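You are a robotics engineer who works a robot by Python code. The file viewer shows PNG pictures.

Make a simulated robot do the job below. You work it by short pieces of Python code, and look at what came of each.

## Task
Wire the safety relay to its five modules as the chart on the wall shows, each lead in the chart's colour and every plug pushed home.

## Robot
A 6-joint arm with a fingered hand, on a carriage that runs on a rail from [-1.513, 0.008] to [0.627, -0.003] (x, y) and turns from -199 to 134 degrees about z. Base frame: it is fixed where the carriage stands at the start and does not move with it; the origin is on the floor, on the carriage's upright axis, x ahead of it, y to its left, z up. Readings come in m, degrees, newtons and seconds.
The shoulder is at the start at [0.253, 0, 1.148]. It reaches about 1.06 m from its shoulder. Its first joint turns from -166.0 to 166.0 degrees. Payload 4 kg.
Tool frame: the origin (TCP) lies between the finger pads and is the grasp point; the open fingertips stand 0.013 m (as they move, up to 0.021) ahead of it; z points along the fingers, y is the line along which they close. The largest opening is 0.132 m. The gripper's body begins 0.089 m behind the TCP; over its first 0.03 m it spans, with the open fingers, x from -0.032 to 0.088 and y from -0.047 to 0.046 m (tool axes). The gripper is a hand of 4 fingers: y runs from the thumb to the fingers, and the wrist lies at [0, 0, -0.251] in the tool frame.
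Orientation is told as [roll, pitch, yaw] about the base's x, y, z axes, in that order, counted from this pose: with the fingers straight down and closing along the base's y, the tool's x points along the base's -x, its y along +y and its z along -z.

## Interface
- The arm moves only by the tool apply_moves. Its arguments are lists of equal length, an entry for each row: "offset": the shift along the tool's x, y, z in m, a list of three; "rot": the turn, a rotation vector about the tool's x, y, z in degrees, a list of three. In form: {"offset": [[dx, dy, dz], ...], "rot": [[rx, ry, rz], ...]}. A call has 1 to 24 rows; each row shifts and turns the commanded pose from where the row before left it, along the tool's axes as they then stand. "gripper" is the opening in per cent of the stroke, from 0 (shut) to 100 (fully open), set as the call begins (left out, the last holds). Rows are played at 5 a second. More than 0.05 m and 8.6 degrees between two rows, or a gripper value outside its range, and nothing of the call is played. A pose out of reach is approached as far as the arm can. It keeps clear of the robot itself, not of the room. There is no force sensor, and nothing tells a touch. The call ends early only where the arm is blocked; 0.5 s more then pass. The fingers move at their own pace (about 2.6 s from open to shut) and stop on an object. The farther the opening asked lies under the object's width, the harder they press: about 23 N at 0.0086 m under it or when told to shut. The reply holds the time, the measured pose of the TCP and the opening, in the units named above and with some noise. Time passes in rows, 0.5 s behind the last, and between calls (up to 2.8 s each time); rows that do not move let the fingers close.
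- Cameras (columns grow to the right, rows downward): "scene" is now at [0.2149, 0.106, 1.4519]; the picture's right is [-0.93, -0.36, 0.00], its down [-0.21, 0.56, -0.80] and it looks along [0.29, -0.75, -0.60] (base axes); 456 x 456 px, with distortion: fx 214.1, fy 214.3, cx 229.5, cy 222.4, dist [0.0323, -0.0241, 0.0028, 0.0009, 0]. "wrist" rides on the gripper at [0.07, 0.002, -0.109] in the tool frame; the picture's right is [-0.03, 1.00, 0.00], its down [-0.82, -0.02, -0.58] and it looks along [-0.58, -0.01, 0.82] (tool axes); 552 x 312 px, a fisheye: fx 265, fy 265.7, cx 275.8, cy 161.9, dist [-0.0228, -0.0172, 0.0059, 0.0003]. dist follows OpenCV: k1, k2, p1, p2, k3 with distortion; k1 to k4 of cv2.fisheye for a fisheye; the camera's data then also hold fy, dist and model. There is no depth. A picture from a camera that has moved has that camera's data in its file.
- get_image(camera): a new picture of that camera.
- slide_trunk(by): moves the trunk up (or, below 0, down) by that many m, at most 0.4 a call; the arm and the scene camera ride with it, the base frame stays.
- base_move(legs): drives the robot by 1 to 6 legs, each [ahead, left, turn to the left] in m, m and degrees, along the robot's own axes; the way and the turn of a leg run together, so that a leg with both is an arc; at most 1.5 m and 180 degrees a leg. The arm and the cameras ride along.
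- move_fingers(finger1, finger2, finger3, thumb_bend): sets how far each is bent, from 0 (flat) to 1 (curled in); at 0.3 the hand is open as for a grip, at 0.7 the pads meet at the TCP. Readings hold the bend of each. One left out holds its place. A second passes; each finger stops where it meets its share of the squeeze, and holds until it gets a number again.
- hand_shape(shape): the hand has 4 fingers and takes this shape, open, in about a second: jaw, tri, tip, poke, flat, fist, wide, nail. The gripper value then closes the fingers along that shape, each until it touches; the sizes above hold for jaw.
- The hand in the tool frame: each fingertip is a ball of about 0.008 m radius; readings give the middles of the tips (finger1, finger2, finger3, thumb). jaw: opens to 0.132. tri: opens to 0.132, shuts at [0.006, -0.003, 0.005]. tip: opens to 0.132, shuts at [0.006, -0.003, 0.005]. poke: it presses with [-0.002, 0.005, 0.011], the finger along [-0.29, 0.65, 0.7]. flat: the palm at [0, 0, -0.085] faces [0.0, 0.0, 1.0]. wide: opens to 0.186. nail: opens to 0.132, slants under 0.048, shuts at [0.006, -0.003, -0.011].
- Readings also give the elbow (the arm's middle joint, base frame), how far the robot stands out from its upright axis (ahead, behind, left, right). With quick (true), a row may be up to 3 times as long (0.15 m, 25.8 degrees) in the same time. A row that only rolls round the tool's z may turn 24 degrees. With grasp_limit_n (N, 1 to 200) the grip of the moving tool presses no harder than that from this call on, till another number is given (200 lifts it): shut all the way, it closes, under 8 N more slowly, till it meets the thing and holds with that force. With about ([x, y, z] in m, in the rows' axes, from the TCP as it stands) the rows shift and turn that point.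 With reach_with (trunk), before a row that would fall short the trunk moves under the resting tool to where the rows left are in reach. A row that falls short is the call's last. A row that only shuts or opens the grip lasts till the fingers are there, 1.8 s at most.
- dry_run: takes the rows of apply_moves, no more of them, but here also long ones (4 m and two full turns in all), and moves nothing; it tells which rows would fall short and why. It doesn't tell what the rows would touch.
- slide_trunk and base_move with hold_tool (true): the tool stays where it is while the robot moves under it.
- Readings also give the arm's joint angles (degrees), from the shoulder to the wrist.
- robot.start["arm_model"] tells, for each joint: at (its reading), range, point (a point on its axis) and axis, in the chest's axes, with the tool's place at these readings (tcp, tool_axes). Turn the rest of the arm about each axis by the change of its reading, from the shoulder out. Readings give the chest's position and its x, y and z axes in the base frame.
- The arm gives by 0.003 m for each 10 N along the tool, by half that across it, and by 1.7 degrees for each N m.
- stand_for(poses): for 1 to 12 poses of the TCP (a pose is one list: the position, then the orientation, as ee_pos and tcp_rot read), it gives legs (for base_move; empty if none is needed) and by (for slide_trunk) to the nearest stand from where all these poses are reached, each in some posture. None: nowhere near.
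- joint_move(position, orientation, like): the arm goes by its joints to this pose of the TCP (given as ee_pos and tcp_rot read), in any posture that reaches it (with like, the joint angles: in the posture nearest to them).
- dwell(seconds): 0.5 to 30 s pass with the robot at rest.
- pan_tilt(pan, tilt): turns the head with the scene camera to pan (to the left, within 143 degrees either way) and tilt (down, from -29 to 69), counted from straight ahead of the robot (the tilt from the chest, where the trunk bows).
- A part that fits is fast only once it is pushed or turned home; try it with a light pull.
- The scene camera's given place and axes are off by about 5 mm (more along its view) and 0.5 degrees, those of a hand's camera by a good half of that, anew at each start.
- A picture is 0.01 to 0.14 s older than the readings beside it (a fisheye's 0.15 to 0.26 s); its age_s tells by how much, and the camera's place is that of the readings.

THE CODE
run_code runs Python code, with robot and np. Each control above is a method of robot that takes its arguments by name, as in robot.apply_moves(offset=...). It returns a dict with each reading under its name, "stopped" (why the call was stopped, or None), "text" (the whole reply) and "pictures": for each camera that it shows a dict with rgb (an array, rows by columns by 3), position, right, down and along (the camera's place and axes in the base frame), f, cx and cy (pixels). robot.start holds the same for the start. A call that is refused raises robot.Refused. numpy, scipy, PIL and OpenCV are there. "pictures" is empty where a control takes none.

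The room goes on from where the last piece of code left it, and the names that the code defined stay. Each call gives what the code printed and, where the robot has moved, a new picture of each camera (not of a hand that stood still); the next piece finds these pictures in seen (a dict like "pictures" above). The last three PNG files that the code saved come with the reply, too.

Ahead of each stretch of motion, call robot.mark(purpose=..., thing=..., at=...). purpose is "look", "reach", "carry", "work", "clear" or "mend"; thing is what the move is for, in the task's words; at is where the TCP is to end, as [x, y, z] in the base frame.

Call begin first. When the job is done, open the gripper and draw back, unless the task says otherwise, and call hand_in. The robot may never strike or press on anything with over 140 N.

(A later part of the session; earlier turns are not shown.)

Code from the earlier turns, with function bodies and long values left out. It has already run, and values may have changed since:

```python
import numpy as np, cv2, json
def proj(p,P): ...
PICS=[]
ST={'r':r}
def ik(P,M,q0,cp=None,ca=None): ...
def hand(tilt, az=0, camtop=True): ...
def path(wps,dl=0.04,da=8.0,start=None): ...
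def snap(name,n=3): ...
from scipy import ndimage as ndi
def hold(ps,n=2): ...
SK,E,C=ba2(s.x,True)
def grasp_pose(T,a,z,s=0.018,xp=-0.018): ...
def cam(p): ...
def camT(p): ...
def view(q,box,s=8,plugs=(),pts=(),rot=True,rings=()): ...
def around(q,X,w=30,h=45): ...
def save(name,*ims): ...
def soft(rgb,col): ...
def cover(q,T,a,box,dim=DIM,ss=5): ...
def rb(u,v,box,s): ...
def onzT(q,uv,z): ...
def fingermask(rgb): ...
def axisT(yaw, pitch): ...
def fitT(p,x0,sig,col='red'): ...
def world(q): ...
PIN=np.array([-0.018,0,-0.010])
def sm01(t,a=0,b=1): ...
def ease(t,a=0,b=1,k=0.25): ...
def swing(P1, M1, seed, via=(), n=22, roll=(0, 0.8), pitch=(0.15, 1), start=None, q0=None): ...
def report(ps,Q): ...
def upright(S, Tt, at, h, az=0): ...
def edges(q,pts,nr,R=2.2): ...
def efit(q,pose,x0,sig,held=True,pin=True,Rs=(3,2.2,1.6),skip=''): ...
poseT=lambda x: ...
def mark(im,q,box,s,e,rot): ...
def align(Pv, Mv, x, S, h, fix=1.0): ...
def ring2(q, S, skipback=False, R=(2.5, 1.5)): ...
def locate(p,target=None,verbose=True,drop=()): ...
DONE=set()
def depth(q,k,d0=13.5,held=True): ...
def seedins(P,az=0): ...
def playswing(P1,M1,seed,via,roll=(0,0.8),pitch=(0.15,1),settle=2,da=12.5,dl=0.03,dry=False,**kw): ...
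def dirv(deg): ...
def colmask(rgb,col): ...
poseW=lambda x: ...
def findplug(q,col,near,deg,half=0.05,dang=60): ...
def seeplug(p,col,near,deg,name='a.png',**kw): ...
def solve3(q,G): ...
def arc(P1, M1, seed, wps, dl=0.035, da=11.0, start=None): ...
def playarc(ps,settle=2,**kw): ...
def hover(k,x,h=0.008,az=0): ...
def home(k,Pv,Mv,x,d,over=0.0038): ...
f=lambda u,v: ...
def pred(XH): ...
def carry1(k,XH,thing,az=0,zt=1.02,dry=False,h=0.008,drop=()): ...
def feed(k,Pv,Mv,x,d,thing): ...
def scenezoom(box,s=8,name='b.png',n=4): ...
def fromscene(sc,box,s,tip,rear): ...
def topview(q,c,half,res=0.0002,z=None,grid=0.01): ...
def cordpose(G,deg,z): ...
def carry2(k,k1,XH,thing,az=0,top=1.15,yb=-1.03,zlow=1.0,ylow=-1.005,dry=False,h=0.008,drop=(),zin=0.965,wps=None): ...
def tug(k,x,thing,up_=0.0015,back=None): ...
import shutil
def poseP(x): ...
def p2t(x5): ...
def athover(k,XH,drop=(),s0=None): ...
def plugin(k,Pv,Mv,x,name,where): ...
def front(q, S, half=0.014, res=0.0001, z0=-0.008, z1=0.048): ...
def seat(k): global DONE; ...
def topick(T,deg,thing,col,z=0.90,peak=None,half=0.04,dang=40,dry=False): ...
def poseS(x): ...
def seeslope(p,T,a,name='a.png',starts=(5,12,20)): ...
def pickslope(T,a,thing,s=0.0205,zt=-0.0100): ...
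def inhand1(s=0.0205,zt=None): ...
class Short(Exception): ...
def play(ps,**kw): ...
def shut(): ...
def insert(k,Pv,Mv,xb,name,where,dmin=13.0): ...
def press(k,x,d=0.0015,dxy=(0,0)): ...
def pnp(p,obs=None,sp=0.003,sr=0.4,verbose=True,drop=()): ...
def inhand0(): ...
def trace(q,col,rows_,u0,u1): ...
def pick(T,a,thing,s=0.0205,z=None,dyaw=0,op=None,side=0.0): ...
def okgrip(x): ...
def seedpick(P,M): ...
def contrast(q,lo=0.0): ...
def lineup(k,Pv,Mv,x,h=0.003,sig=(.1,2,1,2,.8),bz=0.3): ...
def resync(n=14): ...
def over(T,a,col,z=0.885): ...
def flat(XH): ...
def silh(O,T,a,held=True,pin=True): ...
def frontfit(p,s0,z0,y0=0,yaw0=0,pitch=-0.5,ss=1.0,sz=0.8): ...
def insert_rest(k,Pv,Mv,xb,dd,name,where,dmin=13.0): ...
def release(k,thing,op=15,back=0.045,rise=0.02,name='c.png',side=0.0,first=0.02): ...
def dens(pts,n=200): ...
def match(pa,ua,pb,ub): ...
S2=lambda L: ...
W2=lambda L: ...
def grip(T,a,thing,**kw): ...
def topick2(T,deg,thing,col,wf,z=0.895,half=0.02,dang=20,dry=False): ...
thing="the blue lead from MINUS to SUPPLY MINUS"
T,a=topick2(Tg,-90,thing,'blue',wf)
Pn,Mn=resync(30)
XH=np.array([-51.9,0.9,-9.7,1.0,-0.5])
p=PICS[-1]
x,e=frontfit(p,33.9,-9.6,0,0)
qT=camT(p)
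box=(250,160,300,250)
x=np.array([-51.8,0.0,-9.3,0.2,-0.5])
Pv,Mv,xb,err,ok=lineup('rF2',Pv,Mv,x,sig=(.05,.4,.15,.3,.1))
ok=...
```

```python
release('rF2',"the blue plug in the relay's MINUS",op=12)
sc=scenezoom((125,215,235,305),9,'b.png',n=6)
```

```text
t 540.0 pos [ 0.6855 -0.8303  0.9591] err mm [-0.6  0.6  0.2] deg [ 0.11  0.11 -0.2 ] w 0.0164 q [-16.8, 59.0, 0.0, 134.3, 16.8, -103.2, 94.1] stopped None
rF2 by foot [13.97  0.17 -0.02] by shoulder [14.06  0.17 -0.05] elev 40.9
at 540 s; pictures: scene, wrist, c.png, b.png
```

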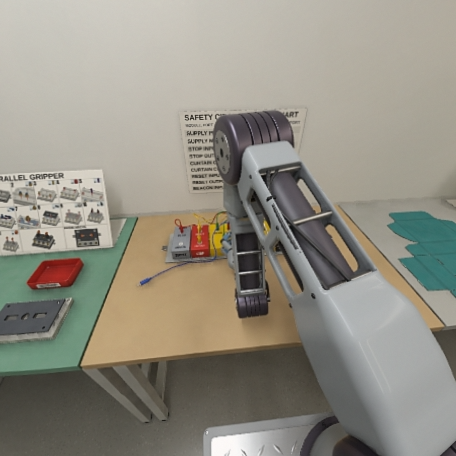

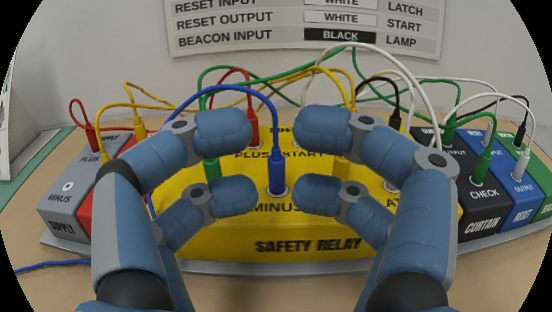

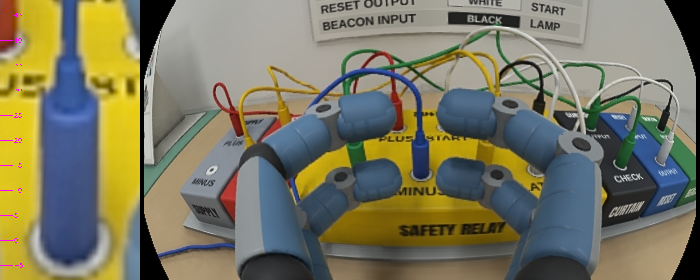

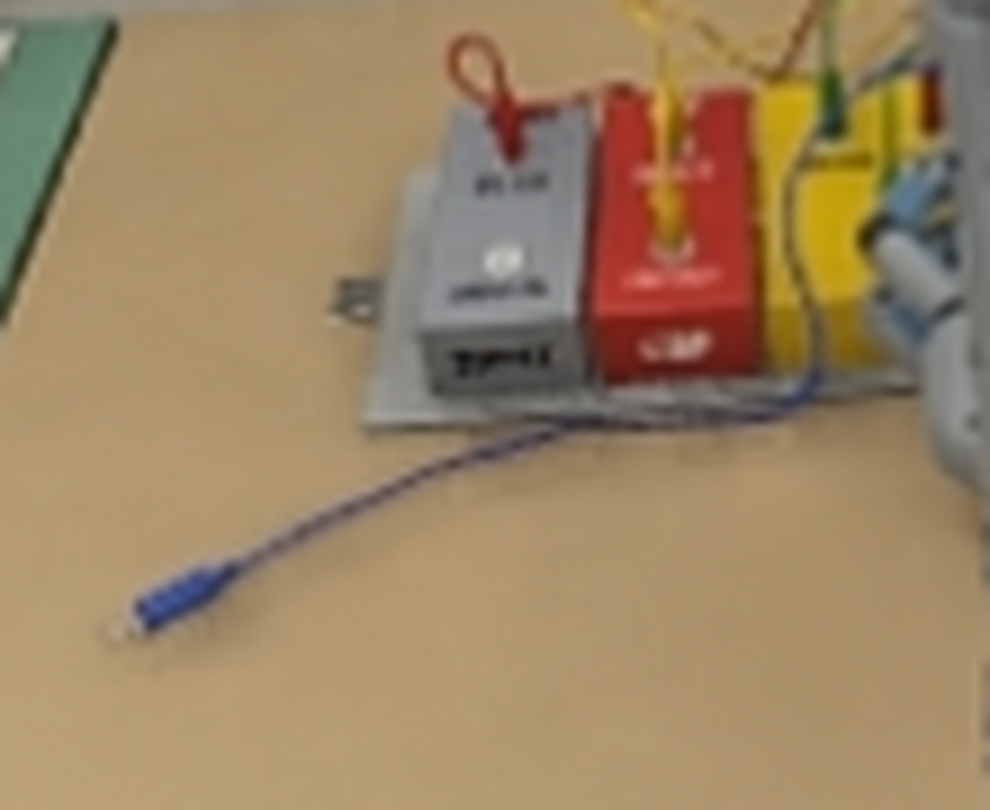

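```python
T,deg=fromscene(sc,(125,215),9,(108,638),(240,567))
G=T-dirv(deg)*0.0345
for dg in (28,32,36,40,44,46,48):
    P1,M1=grasp_pose(G+dirv(dg)*0.0345,dirv(dg),0.85,0.0205)
    print(dg,[ (np.round(q_,1).tolist(),round(float(e_),4)) for q_,e_ in (ik(P1,M1,[-38,45,0,100,0,35,s_]) for s_ in (165,-165))])
```

```text
[ 1.0308 -0.7304  0.858 ] 33.195193663111866 0.04969044151609479
28 [([-35.3, 53.2, 0.0, 89.1, 13.0, 36.1, 172.0], 0.161), ([-38.7, 54.1, 0.0, 85.9, 0.0, 39.9, -169.8], 0.0)]
32 [([-35.9, 53.7, 0.0, 87.6, 9.9, 37.7, 172.0], 0.1277), ([-39.0, 54.3, 0.0, 85.7, -1.2, 40.1, -172.0], 0.0168)]
36 [([-36.7, 54.1, 0.0, 86.4, 7.0, 39.0, 172.0], 0.0929), ([-39.8, 54.3, 0.0, 85.7, -4.0, 39.9, -172.0], 0.0537)]
40 [([-37.4, 54.4, 0.0, 85.4, 4.2, 40.0, 172.0], 0.0569), ([-40.6, 54.2, 0.0, 86.0, -6.8, 39.3, -172.0], 0.0903)]
44 [([-38.2, 54.6, 0.0, 84.8, 1.5, 40.6, 172.0], 0.0202), ([-41.4, 54.0, 0.0, 86.7, -9.6, 38.3, -172.0], 0.1261)]
46 [([-38.6, 54.7, 0.0, 84.6, 0.1, 40.7, 172.0], 0.0016), ([-41.7, 53.9, 0.0, 87.1, -11.1, 37.7, -172.0], 0.1436)]
48 [([-38.7, 54.8, 0.0, 84.4, 0.0, 40.8, 170.2], 0.0), ([-42.1, 53.8, 0.0, 87.6, -12.6, 37.0, -172.0], 0.1608)]
at 540 s; pictures: none, as the robot has not moved
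```

```python
thing="the blue lead's second plug"; Tg=G+dirv(29)*0.0345
wf=[(0.2,0.995,64,0.06),(0.40,1.01,38,0.13),(0.6,1.0,4,0.22),(0.92,0.955,0,0.72)]
topick2(Tg,29,thing,'blue',wf,dry=True)
T,a=topick2(Tg,29,thing,'blue',wf)
```

```text
[ 0.69  -0.817  0.946] wrist z 0.971 [ -17.   57.  136.   17. -100.   93.] 0.007 2.3
[ 0.703 -0.805  0.96 ] wrist z 1.010 [-19.  50. 139.  16. -92.  90.] 0.021 6.7
[ 0.726 -0.788  0.981] wrist z 1.070 [-21.  40. 142.  14. -75.  84.] 0.036 11.2
[ 0.756 -0.781  0.997] wrist z 1.126 [-22.  31. 140.  11. -53.  76.] 0.036 13.8
[ 0.783 -0.787  1.006] wrist z 1.170 [-23.  26. 134.   9. -32.  69.] 0.031 13.9
[ 0.807 -0.792  1.01 ] wrist z 1.202 [-24.  25. 126.   8. -13.  62.] 0.027 14.0
[ 0.826 -0.791  1.009] wrist z 1.225 [-25.  27. 118.   6.   5.  55.] 0.023 14.1
[ 0.843 -0.787  1.007] wrist z 1.239 [-26.  30. 110.   4.  21.  50.] 0.02 14.1
[ 0.859 -0.783  1.004] wrist z 1.244 [-28.  34. 101.   2.  36.  44.] 0.02 14.0
[ 0.878 -0.778  1.   ] wrist z 1.241 [-31.  36.  96.   1.  43.  35.] 0.022 13.6
[ 0.893 -0.774  0.995] wrist z 1.236 [-32.  37.  95.   1.  44.  23.] 0.018 13.8
[ 0.906 -0.771  0.992] wrist z 1.233 [-34.  38.  95.   0.  44.  10.] 0.014 13.7
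[ 0.918 -0.768  0.988] wrist z 1.229 [-35.  38.  95.   0.  45.  -2.] 0.012 13.6
[ 0.928 -0.766  0.984] wrist z 1.225 [-35.  39.  94.   0.  45. -15.] 0.01 13.4
[ 0.937 -0.764  0.98 ] wrist z 1.221 [-36.  39.  94.   0.  45. -27.] 0.008 13.2
[ 0.945 -0.762  0.976] wrist z 1.217 [-37.  40.  94.   0.  45. -39.] 0.007 13.1
[ 0.953 -0.76   0.972] wrist z 1.213 [-37.  40.  94.   0.  45. -52.] 0.006 12.9
[ 0.96  -0.759  0.968] wrist z 1.209 [-37.  41.  93.   0.  45. -64.] 0.006 12.8
[ 0.967 -0.757  0.963] wrist z 1.204 [-38.  42.  93.   0.  45. -77.] 0.005 12.7
[ 0.973 -0.756  0.958] wrist z 1.199 [-38.  42.  92.   0.  45. -89.] 0.006 12.6
[ 0.979 -0.755  0.953] wrist z 1.194 [ -38.   43.   92.    0.   45. -102.] 0.007 12.6
[ 0.984 -0.753  0.946] wrist z 1.187 [ -38.   44.   91.    0.   45. -114.] 0.008 12.6
[ 0.989 -0.752  0.938] wrist z 1.179 [ -38.   45.   90.    0.   45. -127.] 0.009 12.6
[ 0.994 -0.751  0.929] wrist z 1.170 [ -38.   47.   89.    0.   45. -139.] 0.01 12.7
[ 0.997 -0.75   0.92 ] wrist z 1.161 [ -38.   48.   88.    0.   44. -152.] 0.011 12.8
[ 1.    -0.75   0.912] wrist z 1.153 [ -39.   49.   87.    0.   44. -162.] 0.009 10.7
[ 1.001 -0.749  0.907] wrist z 1.148 [ -39.   50.   86.    0.   44. -169.] 0.006 6.4
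[ 1.002 -0.749  0.905] wrist z 1.146 [ -39.   50.   86.    0.   44. -171.] 0.002 2.1
t 543.6 pos [ 0.9481 -0.7449  0.9655] err mm [-1.6  0.  -0.7] deg [0.05 0.17 0.26] w 0.0163 q [-36.8, 39.7, 0.0, 94.2, -0.1, 44.9, -39.5] stopped None
t 546.7 pos [ 0.9852 -0.7573  0.8945] err mm [-1.   0.7 -0.5] deg [ 0.08  0.27 -0.1 ] w 0.0163 q [-38.7, 49.9, 0.0, 86.4, -0.2, 43.8, -170.5] stopped None
blue plug [1031.6 -733.2   31.1] score 323 in tool [-52.4  -1.4  36.3]
at 547 s; pictures: scene, wrist, a.png
```

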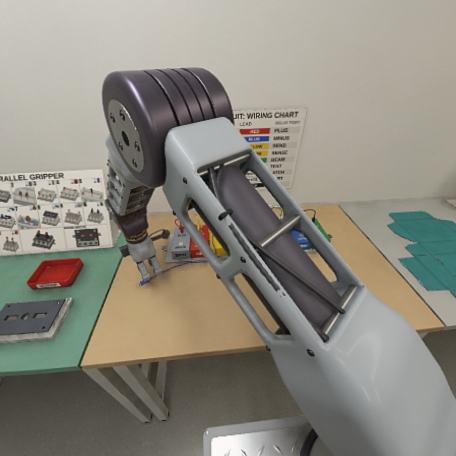

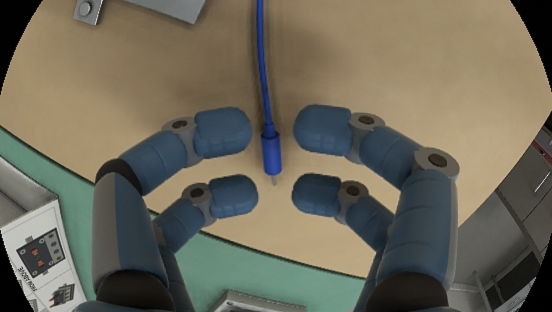

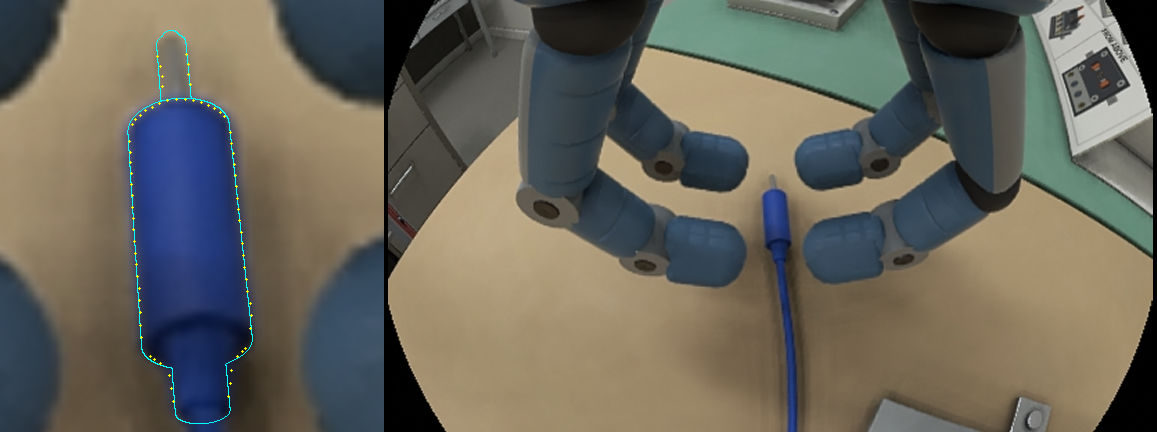

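```python
XH,good=grip(T,a,thing,dyaw=-1.7,op=14)
G0=ST['P']+ST['M']@PIN
WP=[(G0+[0,0,0.035],0,0),([0.96,-0.79,1.07],0,0.4),([0.89,-0.90,1.17],18,0.92),([0.865,-1.03,1.11],50,1),([0.883,-0.975,1.055],73,1),([0.891,-0.88,1.0],88,1)]
carry2('supF','rF2',XH,thing,az=0,wps=WP,dry=True)
```

```text
t 548.6 pos [ 0.9865 -0.7606  0.8477] err mm [-0.6 -0.  -0.9] deg [-0.01  0.22  0.05] w 0.017 q [-38.7, 54.5, 0.0, 85.4, -0.3, 40.2, -171.0] stopped None
[[0.0183, 0.0169, -0.0106], [-0.0182, 0.0176, -0.0092], [-0.0183, -0.0167, -0.0108], [0.0179, -0.0166, -0.011]]
t 550.2 pos [ 0.9865 -0.7605  0.8477] err mm [-0.6  0.1 -0.9] deg [-0.01  0.22  0.05] w 0.0006 q [-38.7, 54.5, 0.0, 85.4, -0.3, 40.2, -171.0] stopped None
[[0.0183, 0.0053, -0.0098], [-0.0184, 0.0107, -0.0112], [-0.0178, -0.0127, -0.0109], [0.018, -0.0072, -0.0101]]
in hand [-53.1    0.51 -11.03   0.97  -3.55] at pinch [35.17 -0.08 -8.85] score 35.9
in hand [-52.06   0.52 -10.96   0.89  -0.5 ] at pinch [ 34.07  -0.01 -10.67]
grip ok True
rows 36 farthest from first plug 0.348
[ 1.003 -0.752  0.865] wrist z 1.106 [ -39.   54.   85.    0.   41. -171.] 0.007 0.0
[ 1.003 -0.752  0.886] wrist z 1.127 [ -39.   52.   86.    0.   42. -171.] 0.02 0.0
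[ 1.002 -0.752  0.92 ] wrist z 1.161 [ -39.   49.   86.    0.   46. -169.] 0.034 2.1
[ 0.998 -0.756  0.957] wrist z 1.198 [ -38.   46.   85.    0.   50. -159.] 0.037 10.7
[ 0.993 -0.76   0.98 ] wrist z 1.222 [ -38.   44.   85.    0.   52. -147.] 0.024 12.1
[ 0.988 -0.764  0.998] wrist z 1.240 [ -37.   42.   85.    0.   54. -135.] 0.019 12.1
[ 0.983 -0.768  1.013] wrist z 1.255 [ -37.   41.   85.    0.   56. -123.] 0.016 12.1
[ 0.979 -0.772  1.027] wrist z 1.268 [ -37.   40.   84.    0.   58. -112.] 0.014 12.1
[ 0.974 -0.777  1.039] wrist z 1.280 [ -37.   39.   84.    0.   59. -100.] 0.013 12.1
[ 0.968 -0.781  1.051] wrist z 1.292 [-36.  38.  83.   0.  60. -88.] 0.012 12.1
[ 0.963 -0.787  1.063] wrist z 1.304 [-36.  37.  83.   0.  60. -76.] 0.012 12.1
[ 0.958 -0.792  1.075] wrist z 1.316 [-36.  36.  83.   0.  60. -64.] 0.013 12.1
[ 0.953 -0.798  1.087] wrist z 1.327 [-35.  36.  82.   0.  60. -53.] 0.013 12.1
[ 0.947 -0.804  1.097] wrist z 1.338 [-35.  35.  82.   0.  60. -41.] 0.013 12.1
[ 0.942 -0.81   1.108] wrist z 1.347 [-34.  34.  81.   1.  60. -30.] 0.013 12.1
[ 0.937 -0.817  1.117] wrist z 1.357 [-33.  34.  80.   1.  60. -19.] 0.013 12.1
[ 0.932 -0.823  1.126] wrist z 1.366 [-33.  34.  80.   2.  60.  -8.] 0.014 12.1
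[ 0.926 -0.831  1.135] wrist z 1.374 [-32.  33.  79.   2.  59.   3.] 0.014 12.1
[ 0.921 -0.838  1.143] wrist z 1.382 [-31.  33.  78.   3.  59.  14.] 0.015 12.1
[ 0.915 -0.847  1.151] wrist z 1.389 [-30.  33.  76.   3.  59.  25.] 0.016 12.1
[ 0.91  -0.857  1.157] wrist z 1.395 [-28.  34.  75.   4.  58.  35.] 0.017 12.1
[ 0.904 -0.868  1.163] wrist z 1.400 [-27.  34.  74.   5.  58.  45.] 0.018 12.1
[ 0.897 -0.882  1.168] wrist z 1.403 [-26.  34.  72.   6.  57.  55.] 0.02 12.1
[ 0.889 -0.902  1.17 ] wrist z 1.403 [-24.  36.  70.   8.  56.  65.] 0.025 12.1
[ 0.882 -0.934  1.163] wrist z 1.389 [-21.  37.  70.  10.  50.  72.] 0.037 12.1
[ 0.875 -0.97   1.15 ] wrist z 1.364 [-20.  38.  72.  13.  40.  77.] 0.04 12.1
[ 0.869 -1.004  1.134] wrist z 1.330 [-18.  40.  75.  17.  27.  82.] 0.038 12.1
[ 0.865 -1.029  1.114] wrist z 1.286 [-19.  41.  80.  21.  12.  84.] 0.031 12.1
[ 0.871 -1.016  1.088] wrist z 1.229 [-22.  40.  91.  26. -10.  84.] 0.027 12.1
[ 0.881 -0.985  1.063] wrist z 1.173 [-26.  41. 100.  30. -31.  84.] 0.041 10.4
[ 0.886 -0.951  1.042] wrist z 1.127 [-31.  43. 107.  34. -47.  84.] 0.041 8.0
[ 0.889 -0.914  1.027] wrist z 1.093 [-34.  44. 112.  36. -59.  84.] 0.041 5.8
[ 0.891 -0.882  1.004] wrist z 1.047 [-38.  49. 115.  38. -71.  84.] 0.04 6.9
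[ 0.892 -0.873  0.971] wrist z 0.997 [-39.  55. 114.  39. -80.  84.] 0.034 5.1
[ 0.892 -0.871  0.95 ] wrist z 0.969 [-39.  59. 113.  39. -83.  84.] 0.02 2.2
[ 0.892 -0.87   0.944] wrist z 0.959 [-39.  60. 112.  39. -84.  84.] 0.007 0.7
at 550 s; pictures: scene, wrist, a.png, c.png
```

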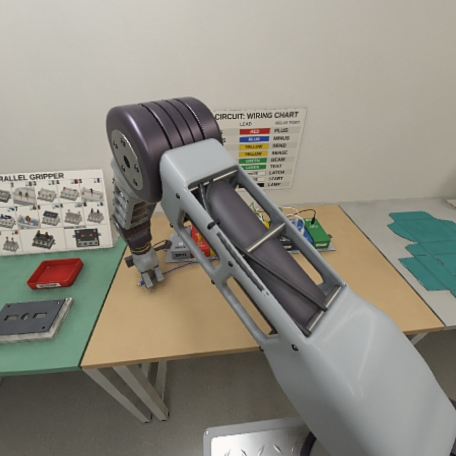

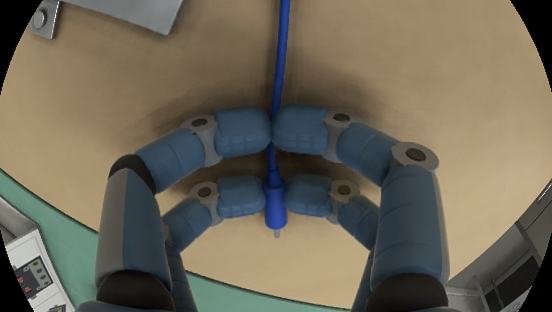

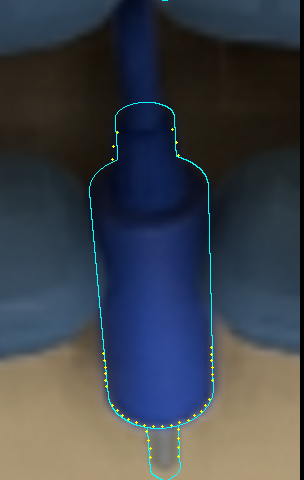

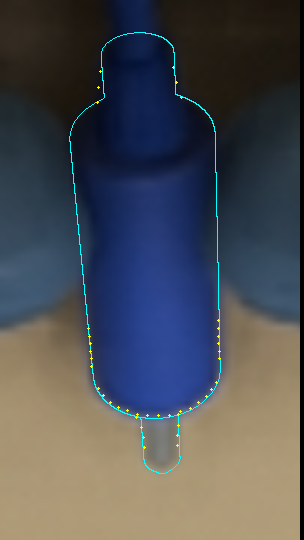

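```python
XH=np.array([-53.3,0.9,-9.8,1.2,-0.5])
Pv,Mv,x=carry2('supF','rF2',XH,"the blue lead's second plug, to SUPPLY MINUS",az=0,wps=WP)
shutil.copy('a.png','b.png')
p=PICS[-1]; x,e=frontfit(p,35.3,-9.6,0,0); qT=camT(p); box=(250,160,300,250)
save('a.png',mark(view(qT,box,6,[poseT(x)],rot=False),qT,box,6,e,False))
```

```text
rows 36 farthest from first plug 0.348
t 554.9 pos [ 0.9345 -0.8467  1.143 ] err mm [-0.1  0.6 -0.2] deg [0.1  0.11 0.26] w 0.0 q [-29.5, 33.3, 0.0, 76.6, 3.4, 58.7, 24.5] stopped None
t 558.8 pos [ 0.8906 -0.8771  0.9618] err mm [-1.5  1.9 -1. ] deg [ 0.32 -0.18  0.4 ] w 0.0 q [-39.4, 59.7, 0.0, 112.8, 38.9, -84.4, 85.4] stopped None
[[0.0183, 0.0038, -0.0107], [-0.0176, 0.0101, -0.0118], [-0.0183, -0.0107, -0.0119], [0.0181, -0.0063, -0.0116]]
rings ['supF'] worst px 0.0
in hand [-53.23  -0.43  -7.27  -0.17   2.47] at pinch [35.27 -0.33 -8.79] score 25.7
tip - socket mm [-1.57 -1.14  8.71] lean [ 0.2 -2.8]
in hand [-52.15  -0.32  -9.16   0.07  -0.49] at pinch [34.15 -0.36 -8.87]
at 559 s; pictures: scene, wrist, b.png, a.png
```

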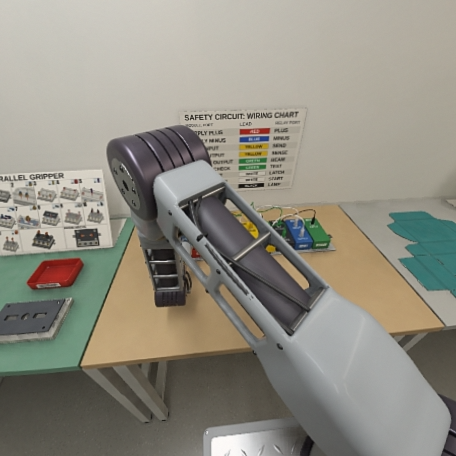

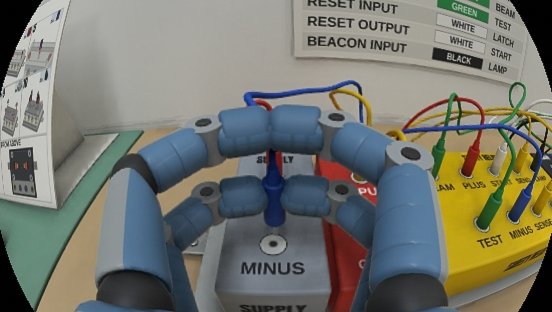

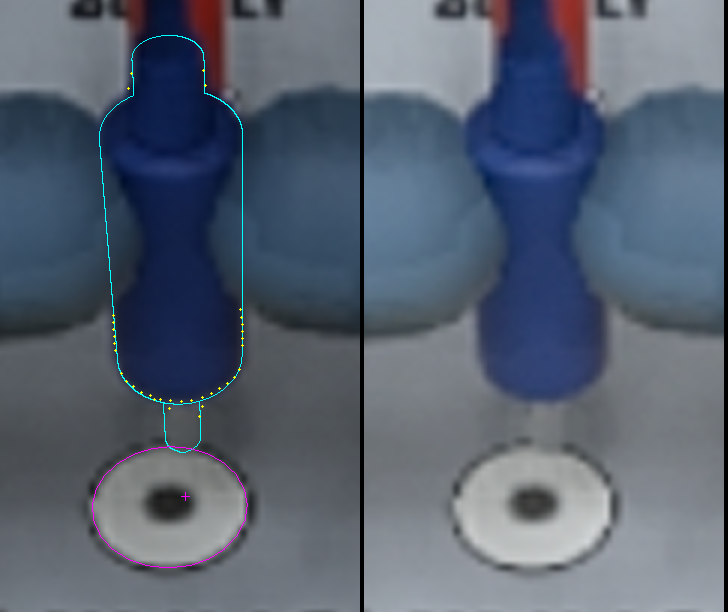

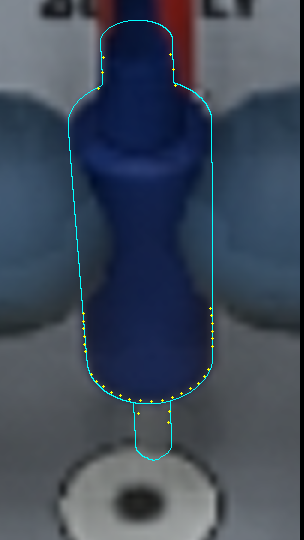

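```python
x=np.array([-52.9,-0.4,-8.45,0.0,1.0])
robot.mark(purpose="carry",thing="the blue lead's second plug, to SUPPLY MINUS",at=(ST['P']-[0,0,0.006]).tolist())
Pv,Mv,xb,err,ok=lineup('supF',Pv,Mv,x,sig=(.05,.4,.2,.3,.3))
if ok and np.linalg.norm(err[:2])<0.002: ok=insert('supF',Pv,Mv,xb,'blue',"SUPPLY MINUS"); print(ok)
```

```text
tip - socket mm [-1.61 -0.26  9.04] lean deg [ 0.  -1.3]
t 559.9 pos [ 0.8938 -0.8788  0.956 ] err mm [ 0.1  1.1 -0.6] deg [ 0.18 -0.18  0.2 ] w 0.0 q [-39.4, 59.8, 0.0, 112.2, 39.1, -82.8, 85.0] stopped None
rings ['supF'] worst px 0.0
in hand [-52.89  -0.34  -7.96   0.     0.86]
tip - socket mm [ 0.61 -1.06  3.4 ]
tip - socket mm [ 0.61 -1.06  3.4 ] lean deg [-0.  0.]
t 561.6 pos [ 0.8922 -0.8781  0.9461] err mm [-0.9  0.8 -0.1] deg [ 0.18 -0.19  0.3 ] w 0.0 q [-39.5, 60.9, 0.0, 111.8, 39.1, -83.3, 85.5] stopped None
[[0.0183, 0.0038, -0.0107], [-0.0176, 0.0101, -0.0118], [-0.0183, -0.0107, -0.0119], [0.0181, -0.0063, -0.0116]]
no rings
in hand [-53.31  -0.34  -7.77   0.29   0.58]
tip - socket mm [ 0.85  2.19 -8.53] lean [-0.3  0.4] | unslipped [ 0.85  2.37 -8.11]
depth 4.83 hand z 0.9461
t 563.5 pos [ 0.8916 -0.8795  0.939 ] err mm [-0.9  0.9  6.6] deg [ 0.17 -0.25  0.2 ] w 0.0 q [-39.4, 62.1, 0.0, 111.0, 39.0, -83.6, 85.7] stopped None
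[[0.0183, 0.0038, -0.0107], [-0.0176, 0.0101, -0.0118], [-0.0183, -0.0107, -0.0119], [0.0181, -0.0063, -0.0116]]
rings ['supF'] worst px 0.0
in hand [-53.07  -0.01  -7.93   0.99   0.65]
tip - socket mm [ -0.15  -0.48 -14.2 ] lean [-0.9  0.3] | unslipped [  0.17  -0.46 -14.02]
depth 13.52 hand z 0.9402
t 564.3 pos [ 0.8921 -0.8782  0.9385] err mm [-0.4  2.2 -0.6] deg [ 0.38 -0.13  0.3 ] w 0.0 q [-39.5, 61.8, 0.0, 111.3, 39.0, -83.5, 85.7] stopped None
t 565.8 pos [ 0.8919 -0.8778  0.9389] err mm [-0.6  2.6 -2. ] deg [ 0.28 -0.14  0.2 ] w 0.0 q [-39.5, 61.8, 0.0, 111.4, 39.0, -83.5, 85.7] stopped None
[[0.018, 0.0056, -0.0103], [-0.0177, 0.0111, -0.0114], [-0.0182, -0.0119, -0.0115], [0.0181, -0.0063, -0.0116]]
no rings
after pull: depth 17.74 hand z 0.9389
RESULT supF 13.52 17.74
True
at 566 s; pictures: scene, wrist, c.png, a.png, b.png
```

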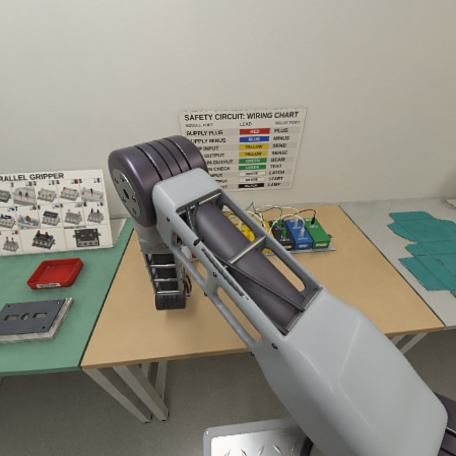

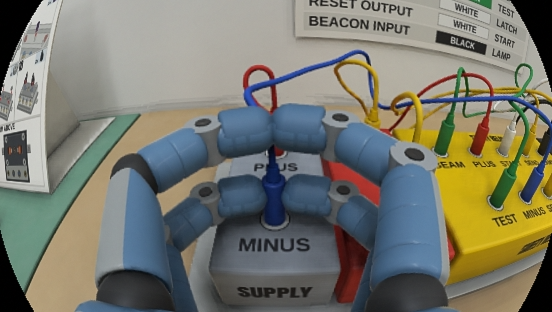

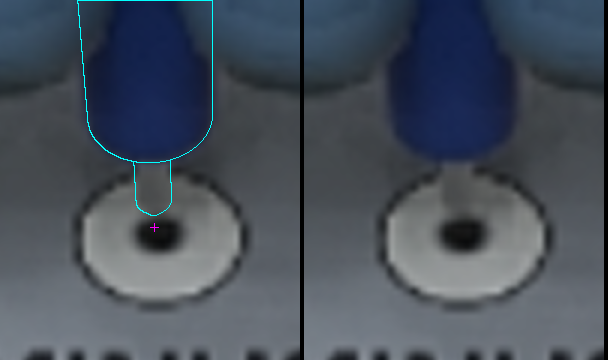

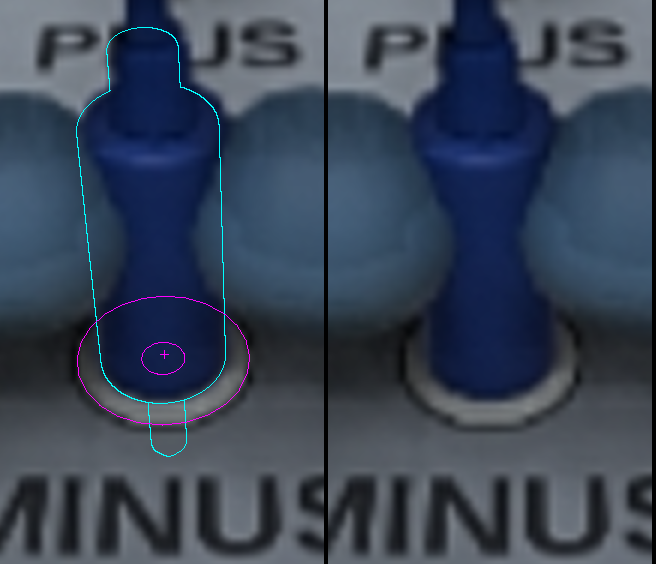

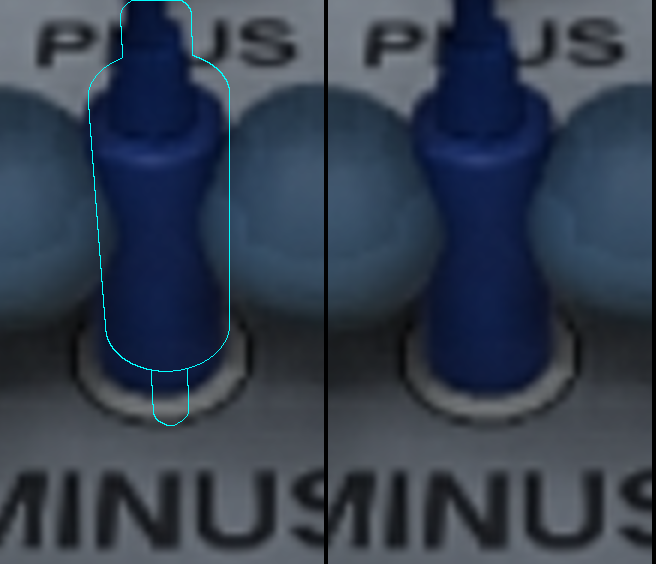

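```python
def last(n): return [p for p in PICS if p['name']==n][-1]
def prof(p,u0,u1,v0,v1):
    im=p['rgb'].astype(float)[v0:v1,u0:u1].mean(1); return im
ims=[]
for n in ['home_rF2','pull_rF2','home_supF','pull_supF']:
    p=last(n); c=p['rgb'][205:240,256:296].astype(float); c=np.clip(c/np.percentile(c,98)*230,0,255).astype(np.uint8)
    ims.append(cv2.resize(c,None,fx=8,fy=8,interpolation=cv2.INTER_CUBIC))
    g=cv2.cvtColor(p['rgb'],cv2.COLOR_RGB2GRAY).astype(float)
    print(n,g[218:236,274:277].mean(1).round(0).astype(int))
save('a.png',*ims)
```

```text
home_rF2 [ 29  27  27  26  25  22  21  62 113 120  45  67  95  96  96  98 100 101]
pull_rF2 [ 28  27  26  24  20  21  78 111  97  34  80  94  95  96  98 103 106  93]
home_supF [ 33  33  33  32  32  32  29  25  46 109 111 117  91  54  85  89  88  89]
pull_supF [ 30  30  29  29  28  27  24  39  69 111 111  81  60  64  81  83  84  85]
at 566 s; pictures: a.png
```

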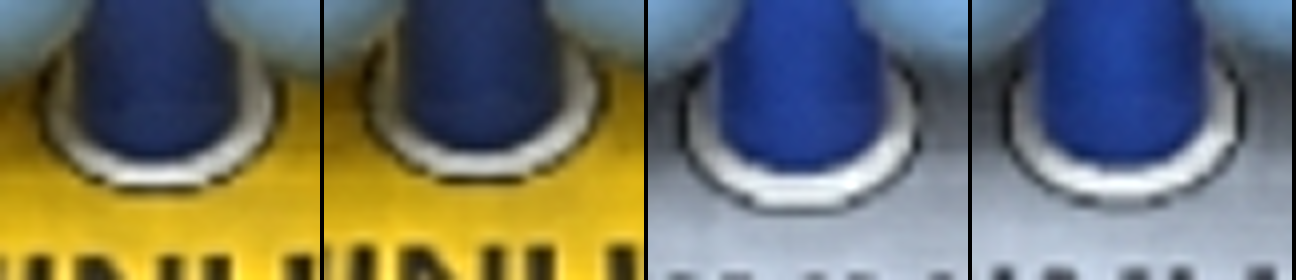

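```python
ims=[]; keys=[k_ for k_ in SK if any(p['name']=='pull_'+k_ for p in PICS)]
for k_ in keys:
    p=last('pull_'+k_); c=p['rgb'][208:242,256:296].astype(float); c=np.clip(c/np.percentile(c,98)*230,0,255).astype(np.uint8)
    c=cv2.resize(c,None,fx=6,fy=6,interpolation=cv2.INTER_CUBIC); cv2.putText(c,k_,(2,14),0,0.55,(255,0,255),2); ims.append(c)
while len(ims)%6: ims.append(np.zeros_like(ims[0]))
save('a.png',np.vstack([np.hstack(ims[i:i+6]) for i in range(0,len(ims),6)]))
print([p['name'] for p in PICS if p['name'].startswith('press_')])
```

```text
['press_beaB', 'press_beaB', 'press_rB5', 'press_curB', 'press_curB', 'press_curB', 'press_stopB', 'press_rB4', 'press_resF', 'press_curF', 'press_rF2']
at 566 s; pictures: a.png
```

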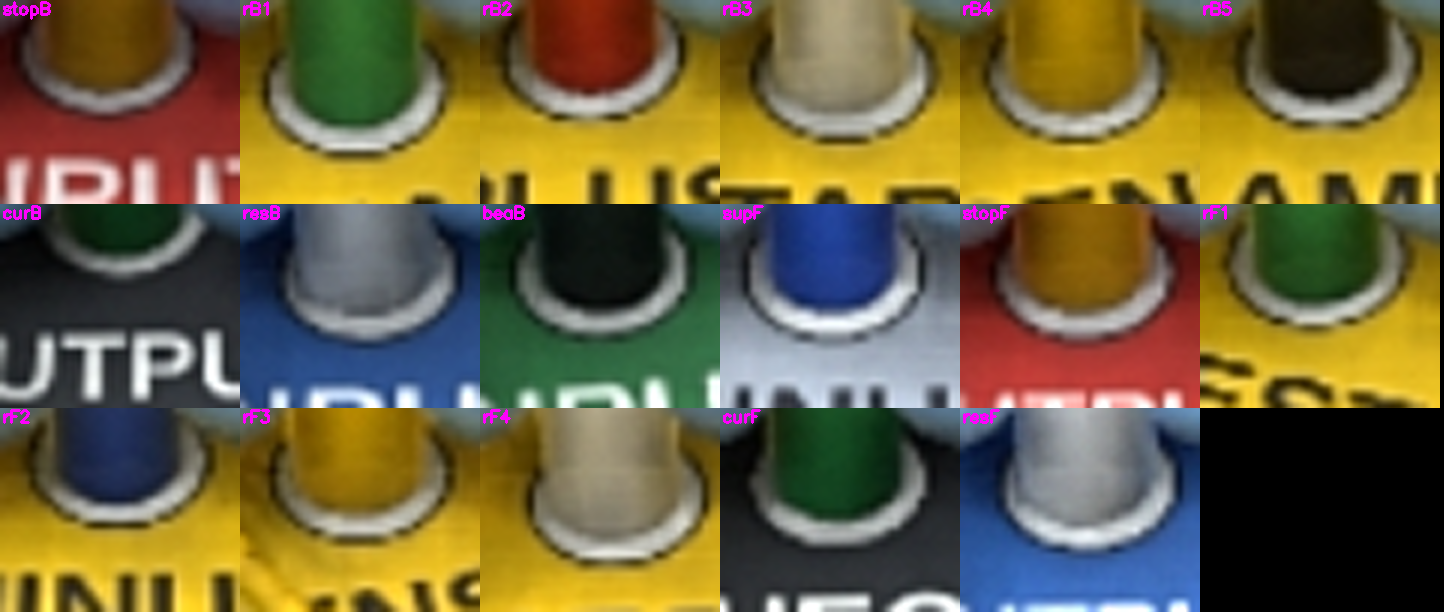

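```python
def band(p):
    g=p['rgb'].astype(float).min(2); best=None
    sub=g[212:240,268:284]
    vs=np.arange(210,240,0.05); out=[]
    # lowest point of the ring: the column whose outer edge lies lowest
    for u in range(270,283):
        pr=ndi.map_coordinates(g[:,u-1:u+2].mean(1),[vs],order=3); i=pr.argmax(); top=pr[i]
        lo=pr[max(i-90,0):i].min(); hi=pr[i:i+70].min()
        a_=i-np.argmax(pr[i::-1]<(top+lo)/2); b_=i+np.argmax(pr[i:]<(top+hi)/2); out.append((vs[a_],vs[b_]))
    out=np.array(out); j=np.convolve(out[:,1],np.ones(3)/3,'same')[1:-1].argmax()+1
    return (out[j-1:j+2,1]-out[j-1:j+2,0]).mean()
for k_ in SK:
    if k_ in ('resB','resF','rB3','rF4'): continue
    print(k_,[(p['name'].split('_')[0],round(band(p),2)) for p in PICS if p['name'] in ('home_'+k_,'press_'+k_,'pull_'+k_)])
```

```text
supB []
stopB [('home', np.float64(3.43)), ('press', np.float64(3.47)), ('pull', np.float64(3.95))]
rB1 [('home', np.float64(2.82)), ('pull', np.float64(3.45))]
rB2 [('home', np.float64(2.75)), ('pull', np.float64(3.2))]
rB4 [('home', np.float64(3.58)), ('press', np.float64(3.57)), ('pull', np.float64(3.37))]
rB5 [('home', np.float64(3.18)), ('press', np.float64(3.48)), ('pull', np.float64(2.98))]
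curB [('home', np.float64(3.47)), ('press', np.float64(1.88)), ('press', np.float64(2.15)), ('press', np.float64(2.17)), ('pull', np.float64(3.82))]
beaB [('home', np.float64(1.12)), ('press', np.float64(1.65)), ('press', np.float64(1.92)), ('pull', np.float64(1.8))]
supF [('home', np.float64(3.82)), ('pull', np.float64(2.87))]
stopF [('home', np.float64(1.05)), ('pull', np.float64(0.93))]
rF1 [('home', np.float64(2.87)), ('pull', np.float64(2.83))]
rF2 [('home', np.float64(2.52)), ('press', np.float64(2.6)), ('pull', np.float64(2.63))]
rF3 [('home', np.float64(3.17)), ('pull', np.float64(3.23))]
curF [('home', np.float64(3.4)), ('press', np.float64(3.43)), ('pull', np.float64(1.1))]
at 566 s; pictures: none, as the robot has not moved
```

```python
P0=ST['P'].copy(); P1=P0.copy(); P1[2]=0.9305; P1[1]+=0.0008
robot.mark(purpose="work",thing="press the blue plug home in SUPPLY MINUS",at=[P1[0],P1[1],0.9388])
Pa=P0-[0,0,0.002]
r=play(hold([(Pa,ST['M'])]*2+path([(P1,None,0.0028)],start=(Pa,ST['M'])),3),gripper=0,grasp_limit_n=200); print(r['fingertips'])
p=snap('press_supF',5); ims=[]
for p_ in (last('home_supF'),p):
    c=p_['rgb'][165:240,256:296].astype(float); c=np.clip(c/np.percentile(c,98)*230,0,255).astype(np.uint8); ims.append(cv2.resize(c,None,fx=8,fy=8,interpolation=cv2.INTER_CUBIC))
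    g=cv2.cvtColor(p_['rgb'],cv2.COLOR_RGB2GRAY).astype(float); print(g[218:236,274:277].mean(1).round(0).astype(int),band(p_))
save('a.png',*ims)
q,Pv,Mv,obs=locate(p,'supF'); print(depth(q,'supF'),Pv)
```

```text
t 567.9 pos [ 0.8925 -0.8777  0.9367] err mm [-0.   1.9  6.2] deg [-0.03 -0.25 -0.  ] w 0.0 q [-39.5, 62.4, 0.0, 110.9, 39.1, -83.9, 85.8] stopped None
[[0.0186, 0.0051, -0.01], [-0.0181, 0.0106, -0.0119], [-0.0174, -0.0112, -0.0114], [0.0185, -0.0055, -0.0114]]
[ 33  33  33  32  32  32  29  25  46 109 111 117  91  54  85  89  88  89] 3.8166666666675346
[ 29  27  27  27  26  22  28  76 128 127  73  62  72  82  83  86  88  88] 2.8333333333339774
no rings
12.71 [ 0.8925 -0.8777  0.9367]
at 568 s; pictures: scene, wrist, a.png
```

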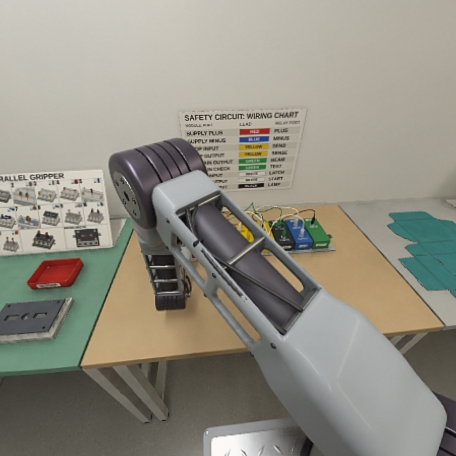

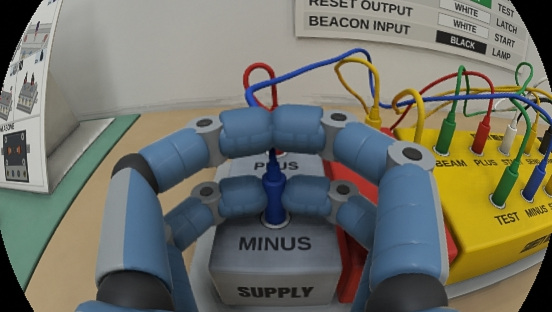

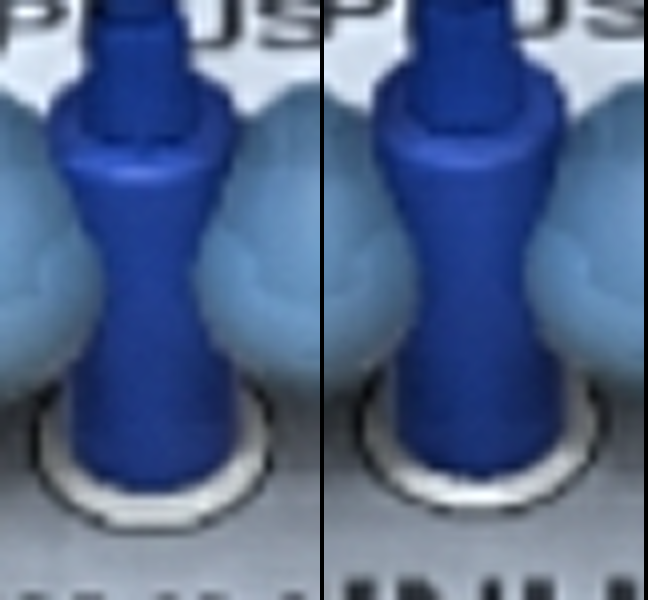

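```python
d2=tug('supF',xb,"check the blue plug in SUPPLY MINUS with a light pull")
shutil.copy('b.png','a.png')
release('supF',"the blue plug in SUPPLY MINUS",op=15)
```

```text
t 568.7 pos [ 0.8921 -0.8779  0.937 ] err mm [-0.4  1.7  0.2] deg [ 0.28 -0.2   0.3 ] w 0.0 q [-39.4, 62.1, 0.0, 111.1, 39.0, -83.6, 85.8] stopped None
t 570.1 pos [ 0.8923 -0.8772  0.9385] err mm [-0.2  2.4 -0.1] deg [ 0.28 -0.17  0.3 ] w 0.0 q [-39.5, 62.0, 0.0, 111.3, 39.1, -83.6, 85.8] stopped None
[[0.0186, 0.0051, -0.01], [-0.018, 0.0106, -0.0104], [-0.0177, -0.0123, -0.0106], [0.0175, -0.0068, -0.0106]]
no rings
after pull: depth 15.59 hand z 0.9385
t 573.0 pos [ 0.8913 -0.8338  0.9582] err mm [-1.2  0.8 -0.4] deg [ 0.18 -0.17  0.3 ] w 0.0193 q [-43.1, 58.3, 0.0, 118.4, 42.5, -86.6, 87.8] stopped None
supF by foot [13.78  0.02  0.21] by shoulder [13.76  0.05  0.25] elev 42.3
at 573 s; pictures: scene, wrist, b.png, a.png, c.png
```

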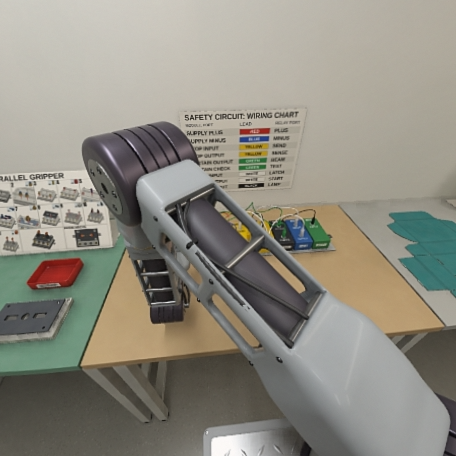

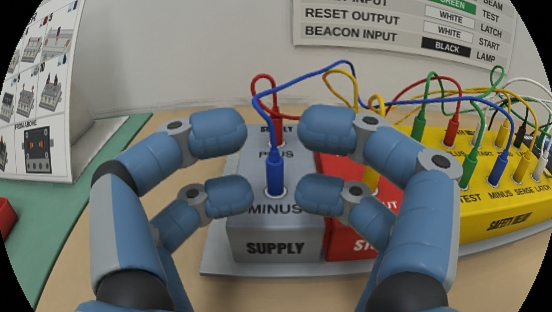

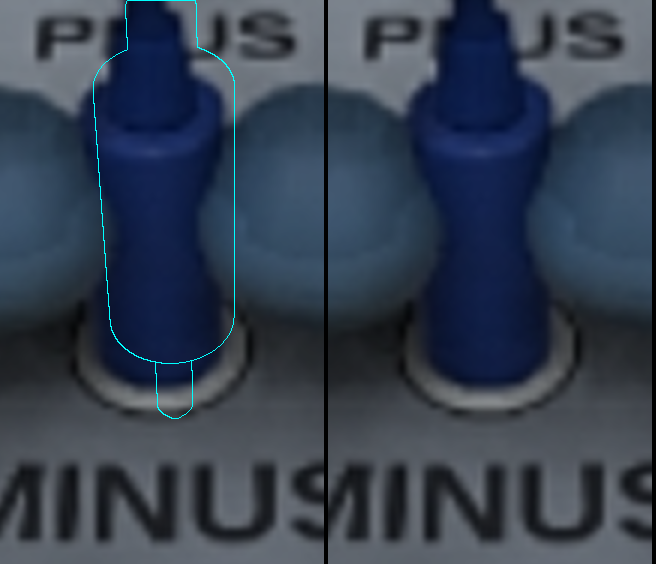

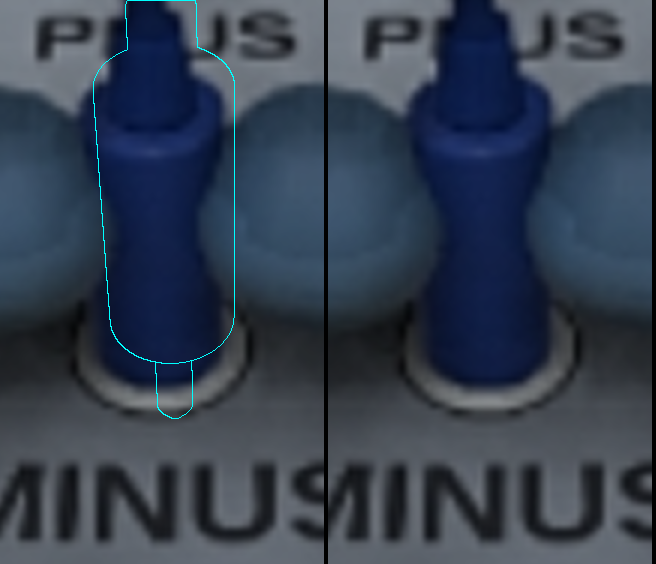

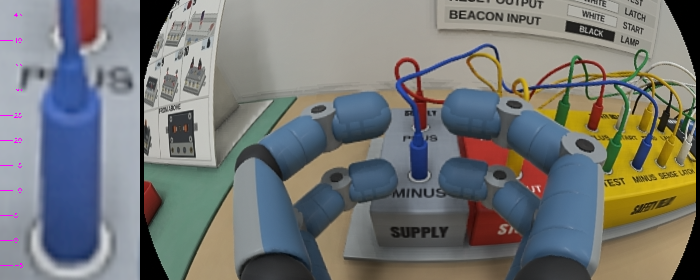

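```python
print(len(DONE), set(SK)-DONE)
pL=snap('left_check',8)
def sim(P,M):
    p=dict(pL); p['P'],p['M']=P,M; return cam(p)
for P,t,az in [((0.56,-0.76,1.0),75,8),((0.56,-0.77,0.98),80,8),((0.52,-0.76,0.98),78,15),((0.52,-0.76,0.96),75,15),((0.48,-0.74,0.97),78,20)]:
    P=np.array(P); M=hand(t,az); q_,e_=ik(P,M,[5,45,0,135,0,-80,90]); c=sim(P,M)
    print(P,t,az,q_.round(0),round(float(e_),4)); print('  ',{k_:proj(c,S+[0,0,0.01])[0].round(0).astype(int).tolist() for k_,S in SK.items()})
print(proj(camT(pL),np.array([[0.018,0.074,0.005],[-0.018,0.074,0.005],[0.018,0.07,-0.045],[0.018,-0.074,0.005]])).round(0))
```

```text
18 set()
[ 0.56 -0.76  1.  ] 75 8 [ 16.  42.   0. 147. -26. -83.  87.] 0.1051
   {'supB': [92, 93], 'stopB': [121, 91], 'rB1': [157, 89], 'rB2': [185, 89], 'rB3': [216, 89], 'rB4': [251, 90], 'rB5': [287, 92], 'curB': [346, 98], 'resB': [400, 105], 'beaB': [447, 114], 'supF': [70, 120], 'stopF': [97, 120], 'rF1': [148, 121], 'rF2': [180, 123], 'rF3': [217, 125], 'rF4': [258, 128], 'curF': [349, 136], 'resF': [411, 143]}
[ 0.56 -0.77  0.98] 80 8 [ 14.  49.   0. 147. -22. -95.  84.] 0.0178
   {'supB': [86, 98], 'stopB': [115, 96], 'rB1': [151, 94], 'rB2': [180, 94], 'rB3': [212, 94], 'rB4': [248, 95], 'rB5': [287, 97], 'curB': [348, 102], 'resB': [405, 109], 'beaB': [454, 117], 'supF': [62, 124], 'stopF': [89, 124], 'rF1': [140, 125], 'rF2': [173, 126], 'rF3': [211, 128], 'rF4': [255, 131], 'curF': [353, 139], 'resF': [420, 146]}
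[ 0.52 -0.76  0.98] 78 15 [ 26.  47.   0. 145. -41. -87.  82.] 0.0
   {'supB': [98, 77], 'stopB': [122, 76], 'rB1': [153, 76], 'rB2': [177, 77], 'rB3': [205, 78], 'rB4': [237, 80], 'rB5': [272, 84], 'curB': [332, 92], 'resB': [391, 103], 'beaB': [444, 116], 'supF': [73, 99], 'stopF': [96, 100], 'rF1': [137, 103], 'rF2': [164, 105], 'rF3': [196, 109], 'rF4': [234, 113], 'curF': [324, 127], 'resF': [395, 140]}
[ 0.52 -0.76  0.96] 75 15 [ 26.  48.   0. 144. -40. -84.  82.] 0.0
   {'supB': [92, 60], 'stopB': [117, 58], 'rB1': [148, 56], 'rB2': [173, 56], 'rB3': [202, 56], 'rB4': [235, 58], 'rB5': [272, 61], 'curB': [334, 69], 'resB': [396, 81], 'beaB': [450, 96], 'supF': [67, 83], 'stopF': [90, 82], 'rF1': [131, 83], 'rF2': [159, 84], 'rF3': [192, 86], 'rF4': [231, 90], 'curF': [327, 104], 'resF': [401, 119]}
[ 0.48 -0.74  0.97] 78 20 [ 37.  48.   0. 141. -56. -83.  82.] 0.0
   {'supB': [109, 57], 'stopB': [130, 57], 'rB1': [157, 57], 'rB2': [178, 58], 'rB3': [202, 59], 'rB4': [230, 61], 'rB5': [261, 65], 'curB': [315, 73], 'resB': [373, 85], 'beaB': [428, 100], 'supF': [84, 76], 'stopF': [104, 76], 'rF1': [139, 79], 'rF2': [161, 81], 'rF3': [188, 84], 'rF4': [219, 88], 'curF': [300, 102], 'resF': [369, 117]}
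[[415. 116.]
 [401. 171.]
 [458. 176.]
 [133. 122.]]
at 573 s; pictures: none, as the robot has not moved
```

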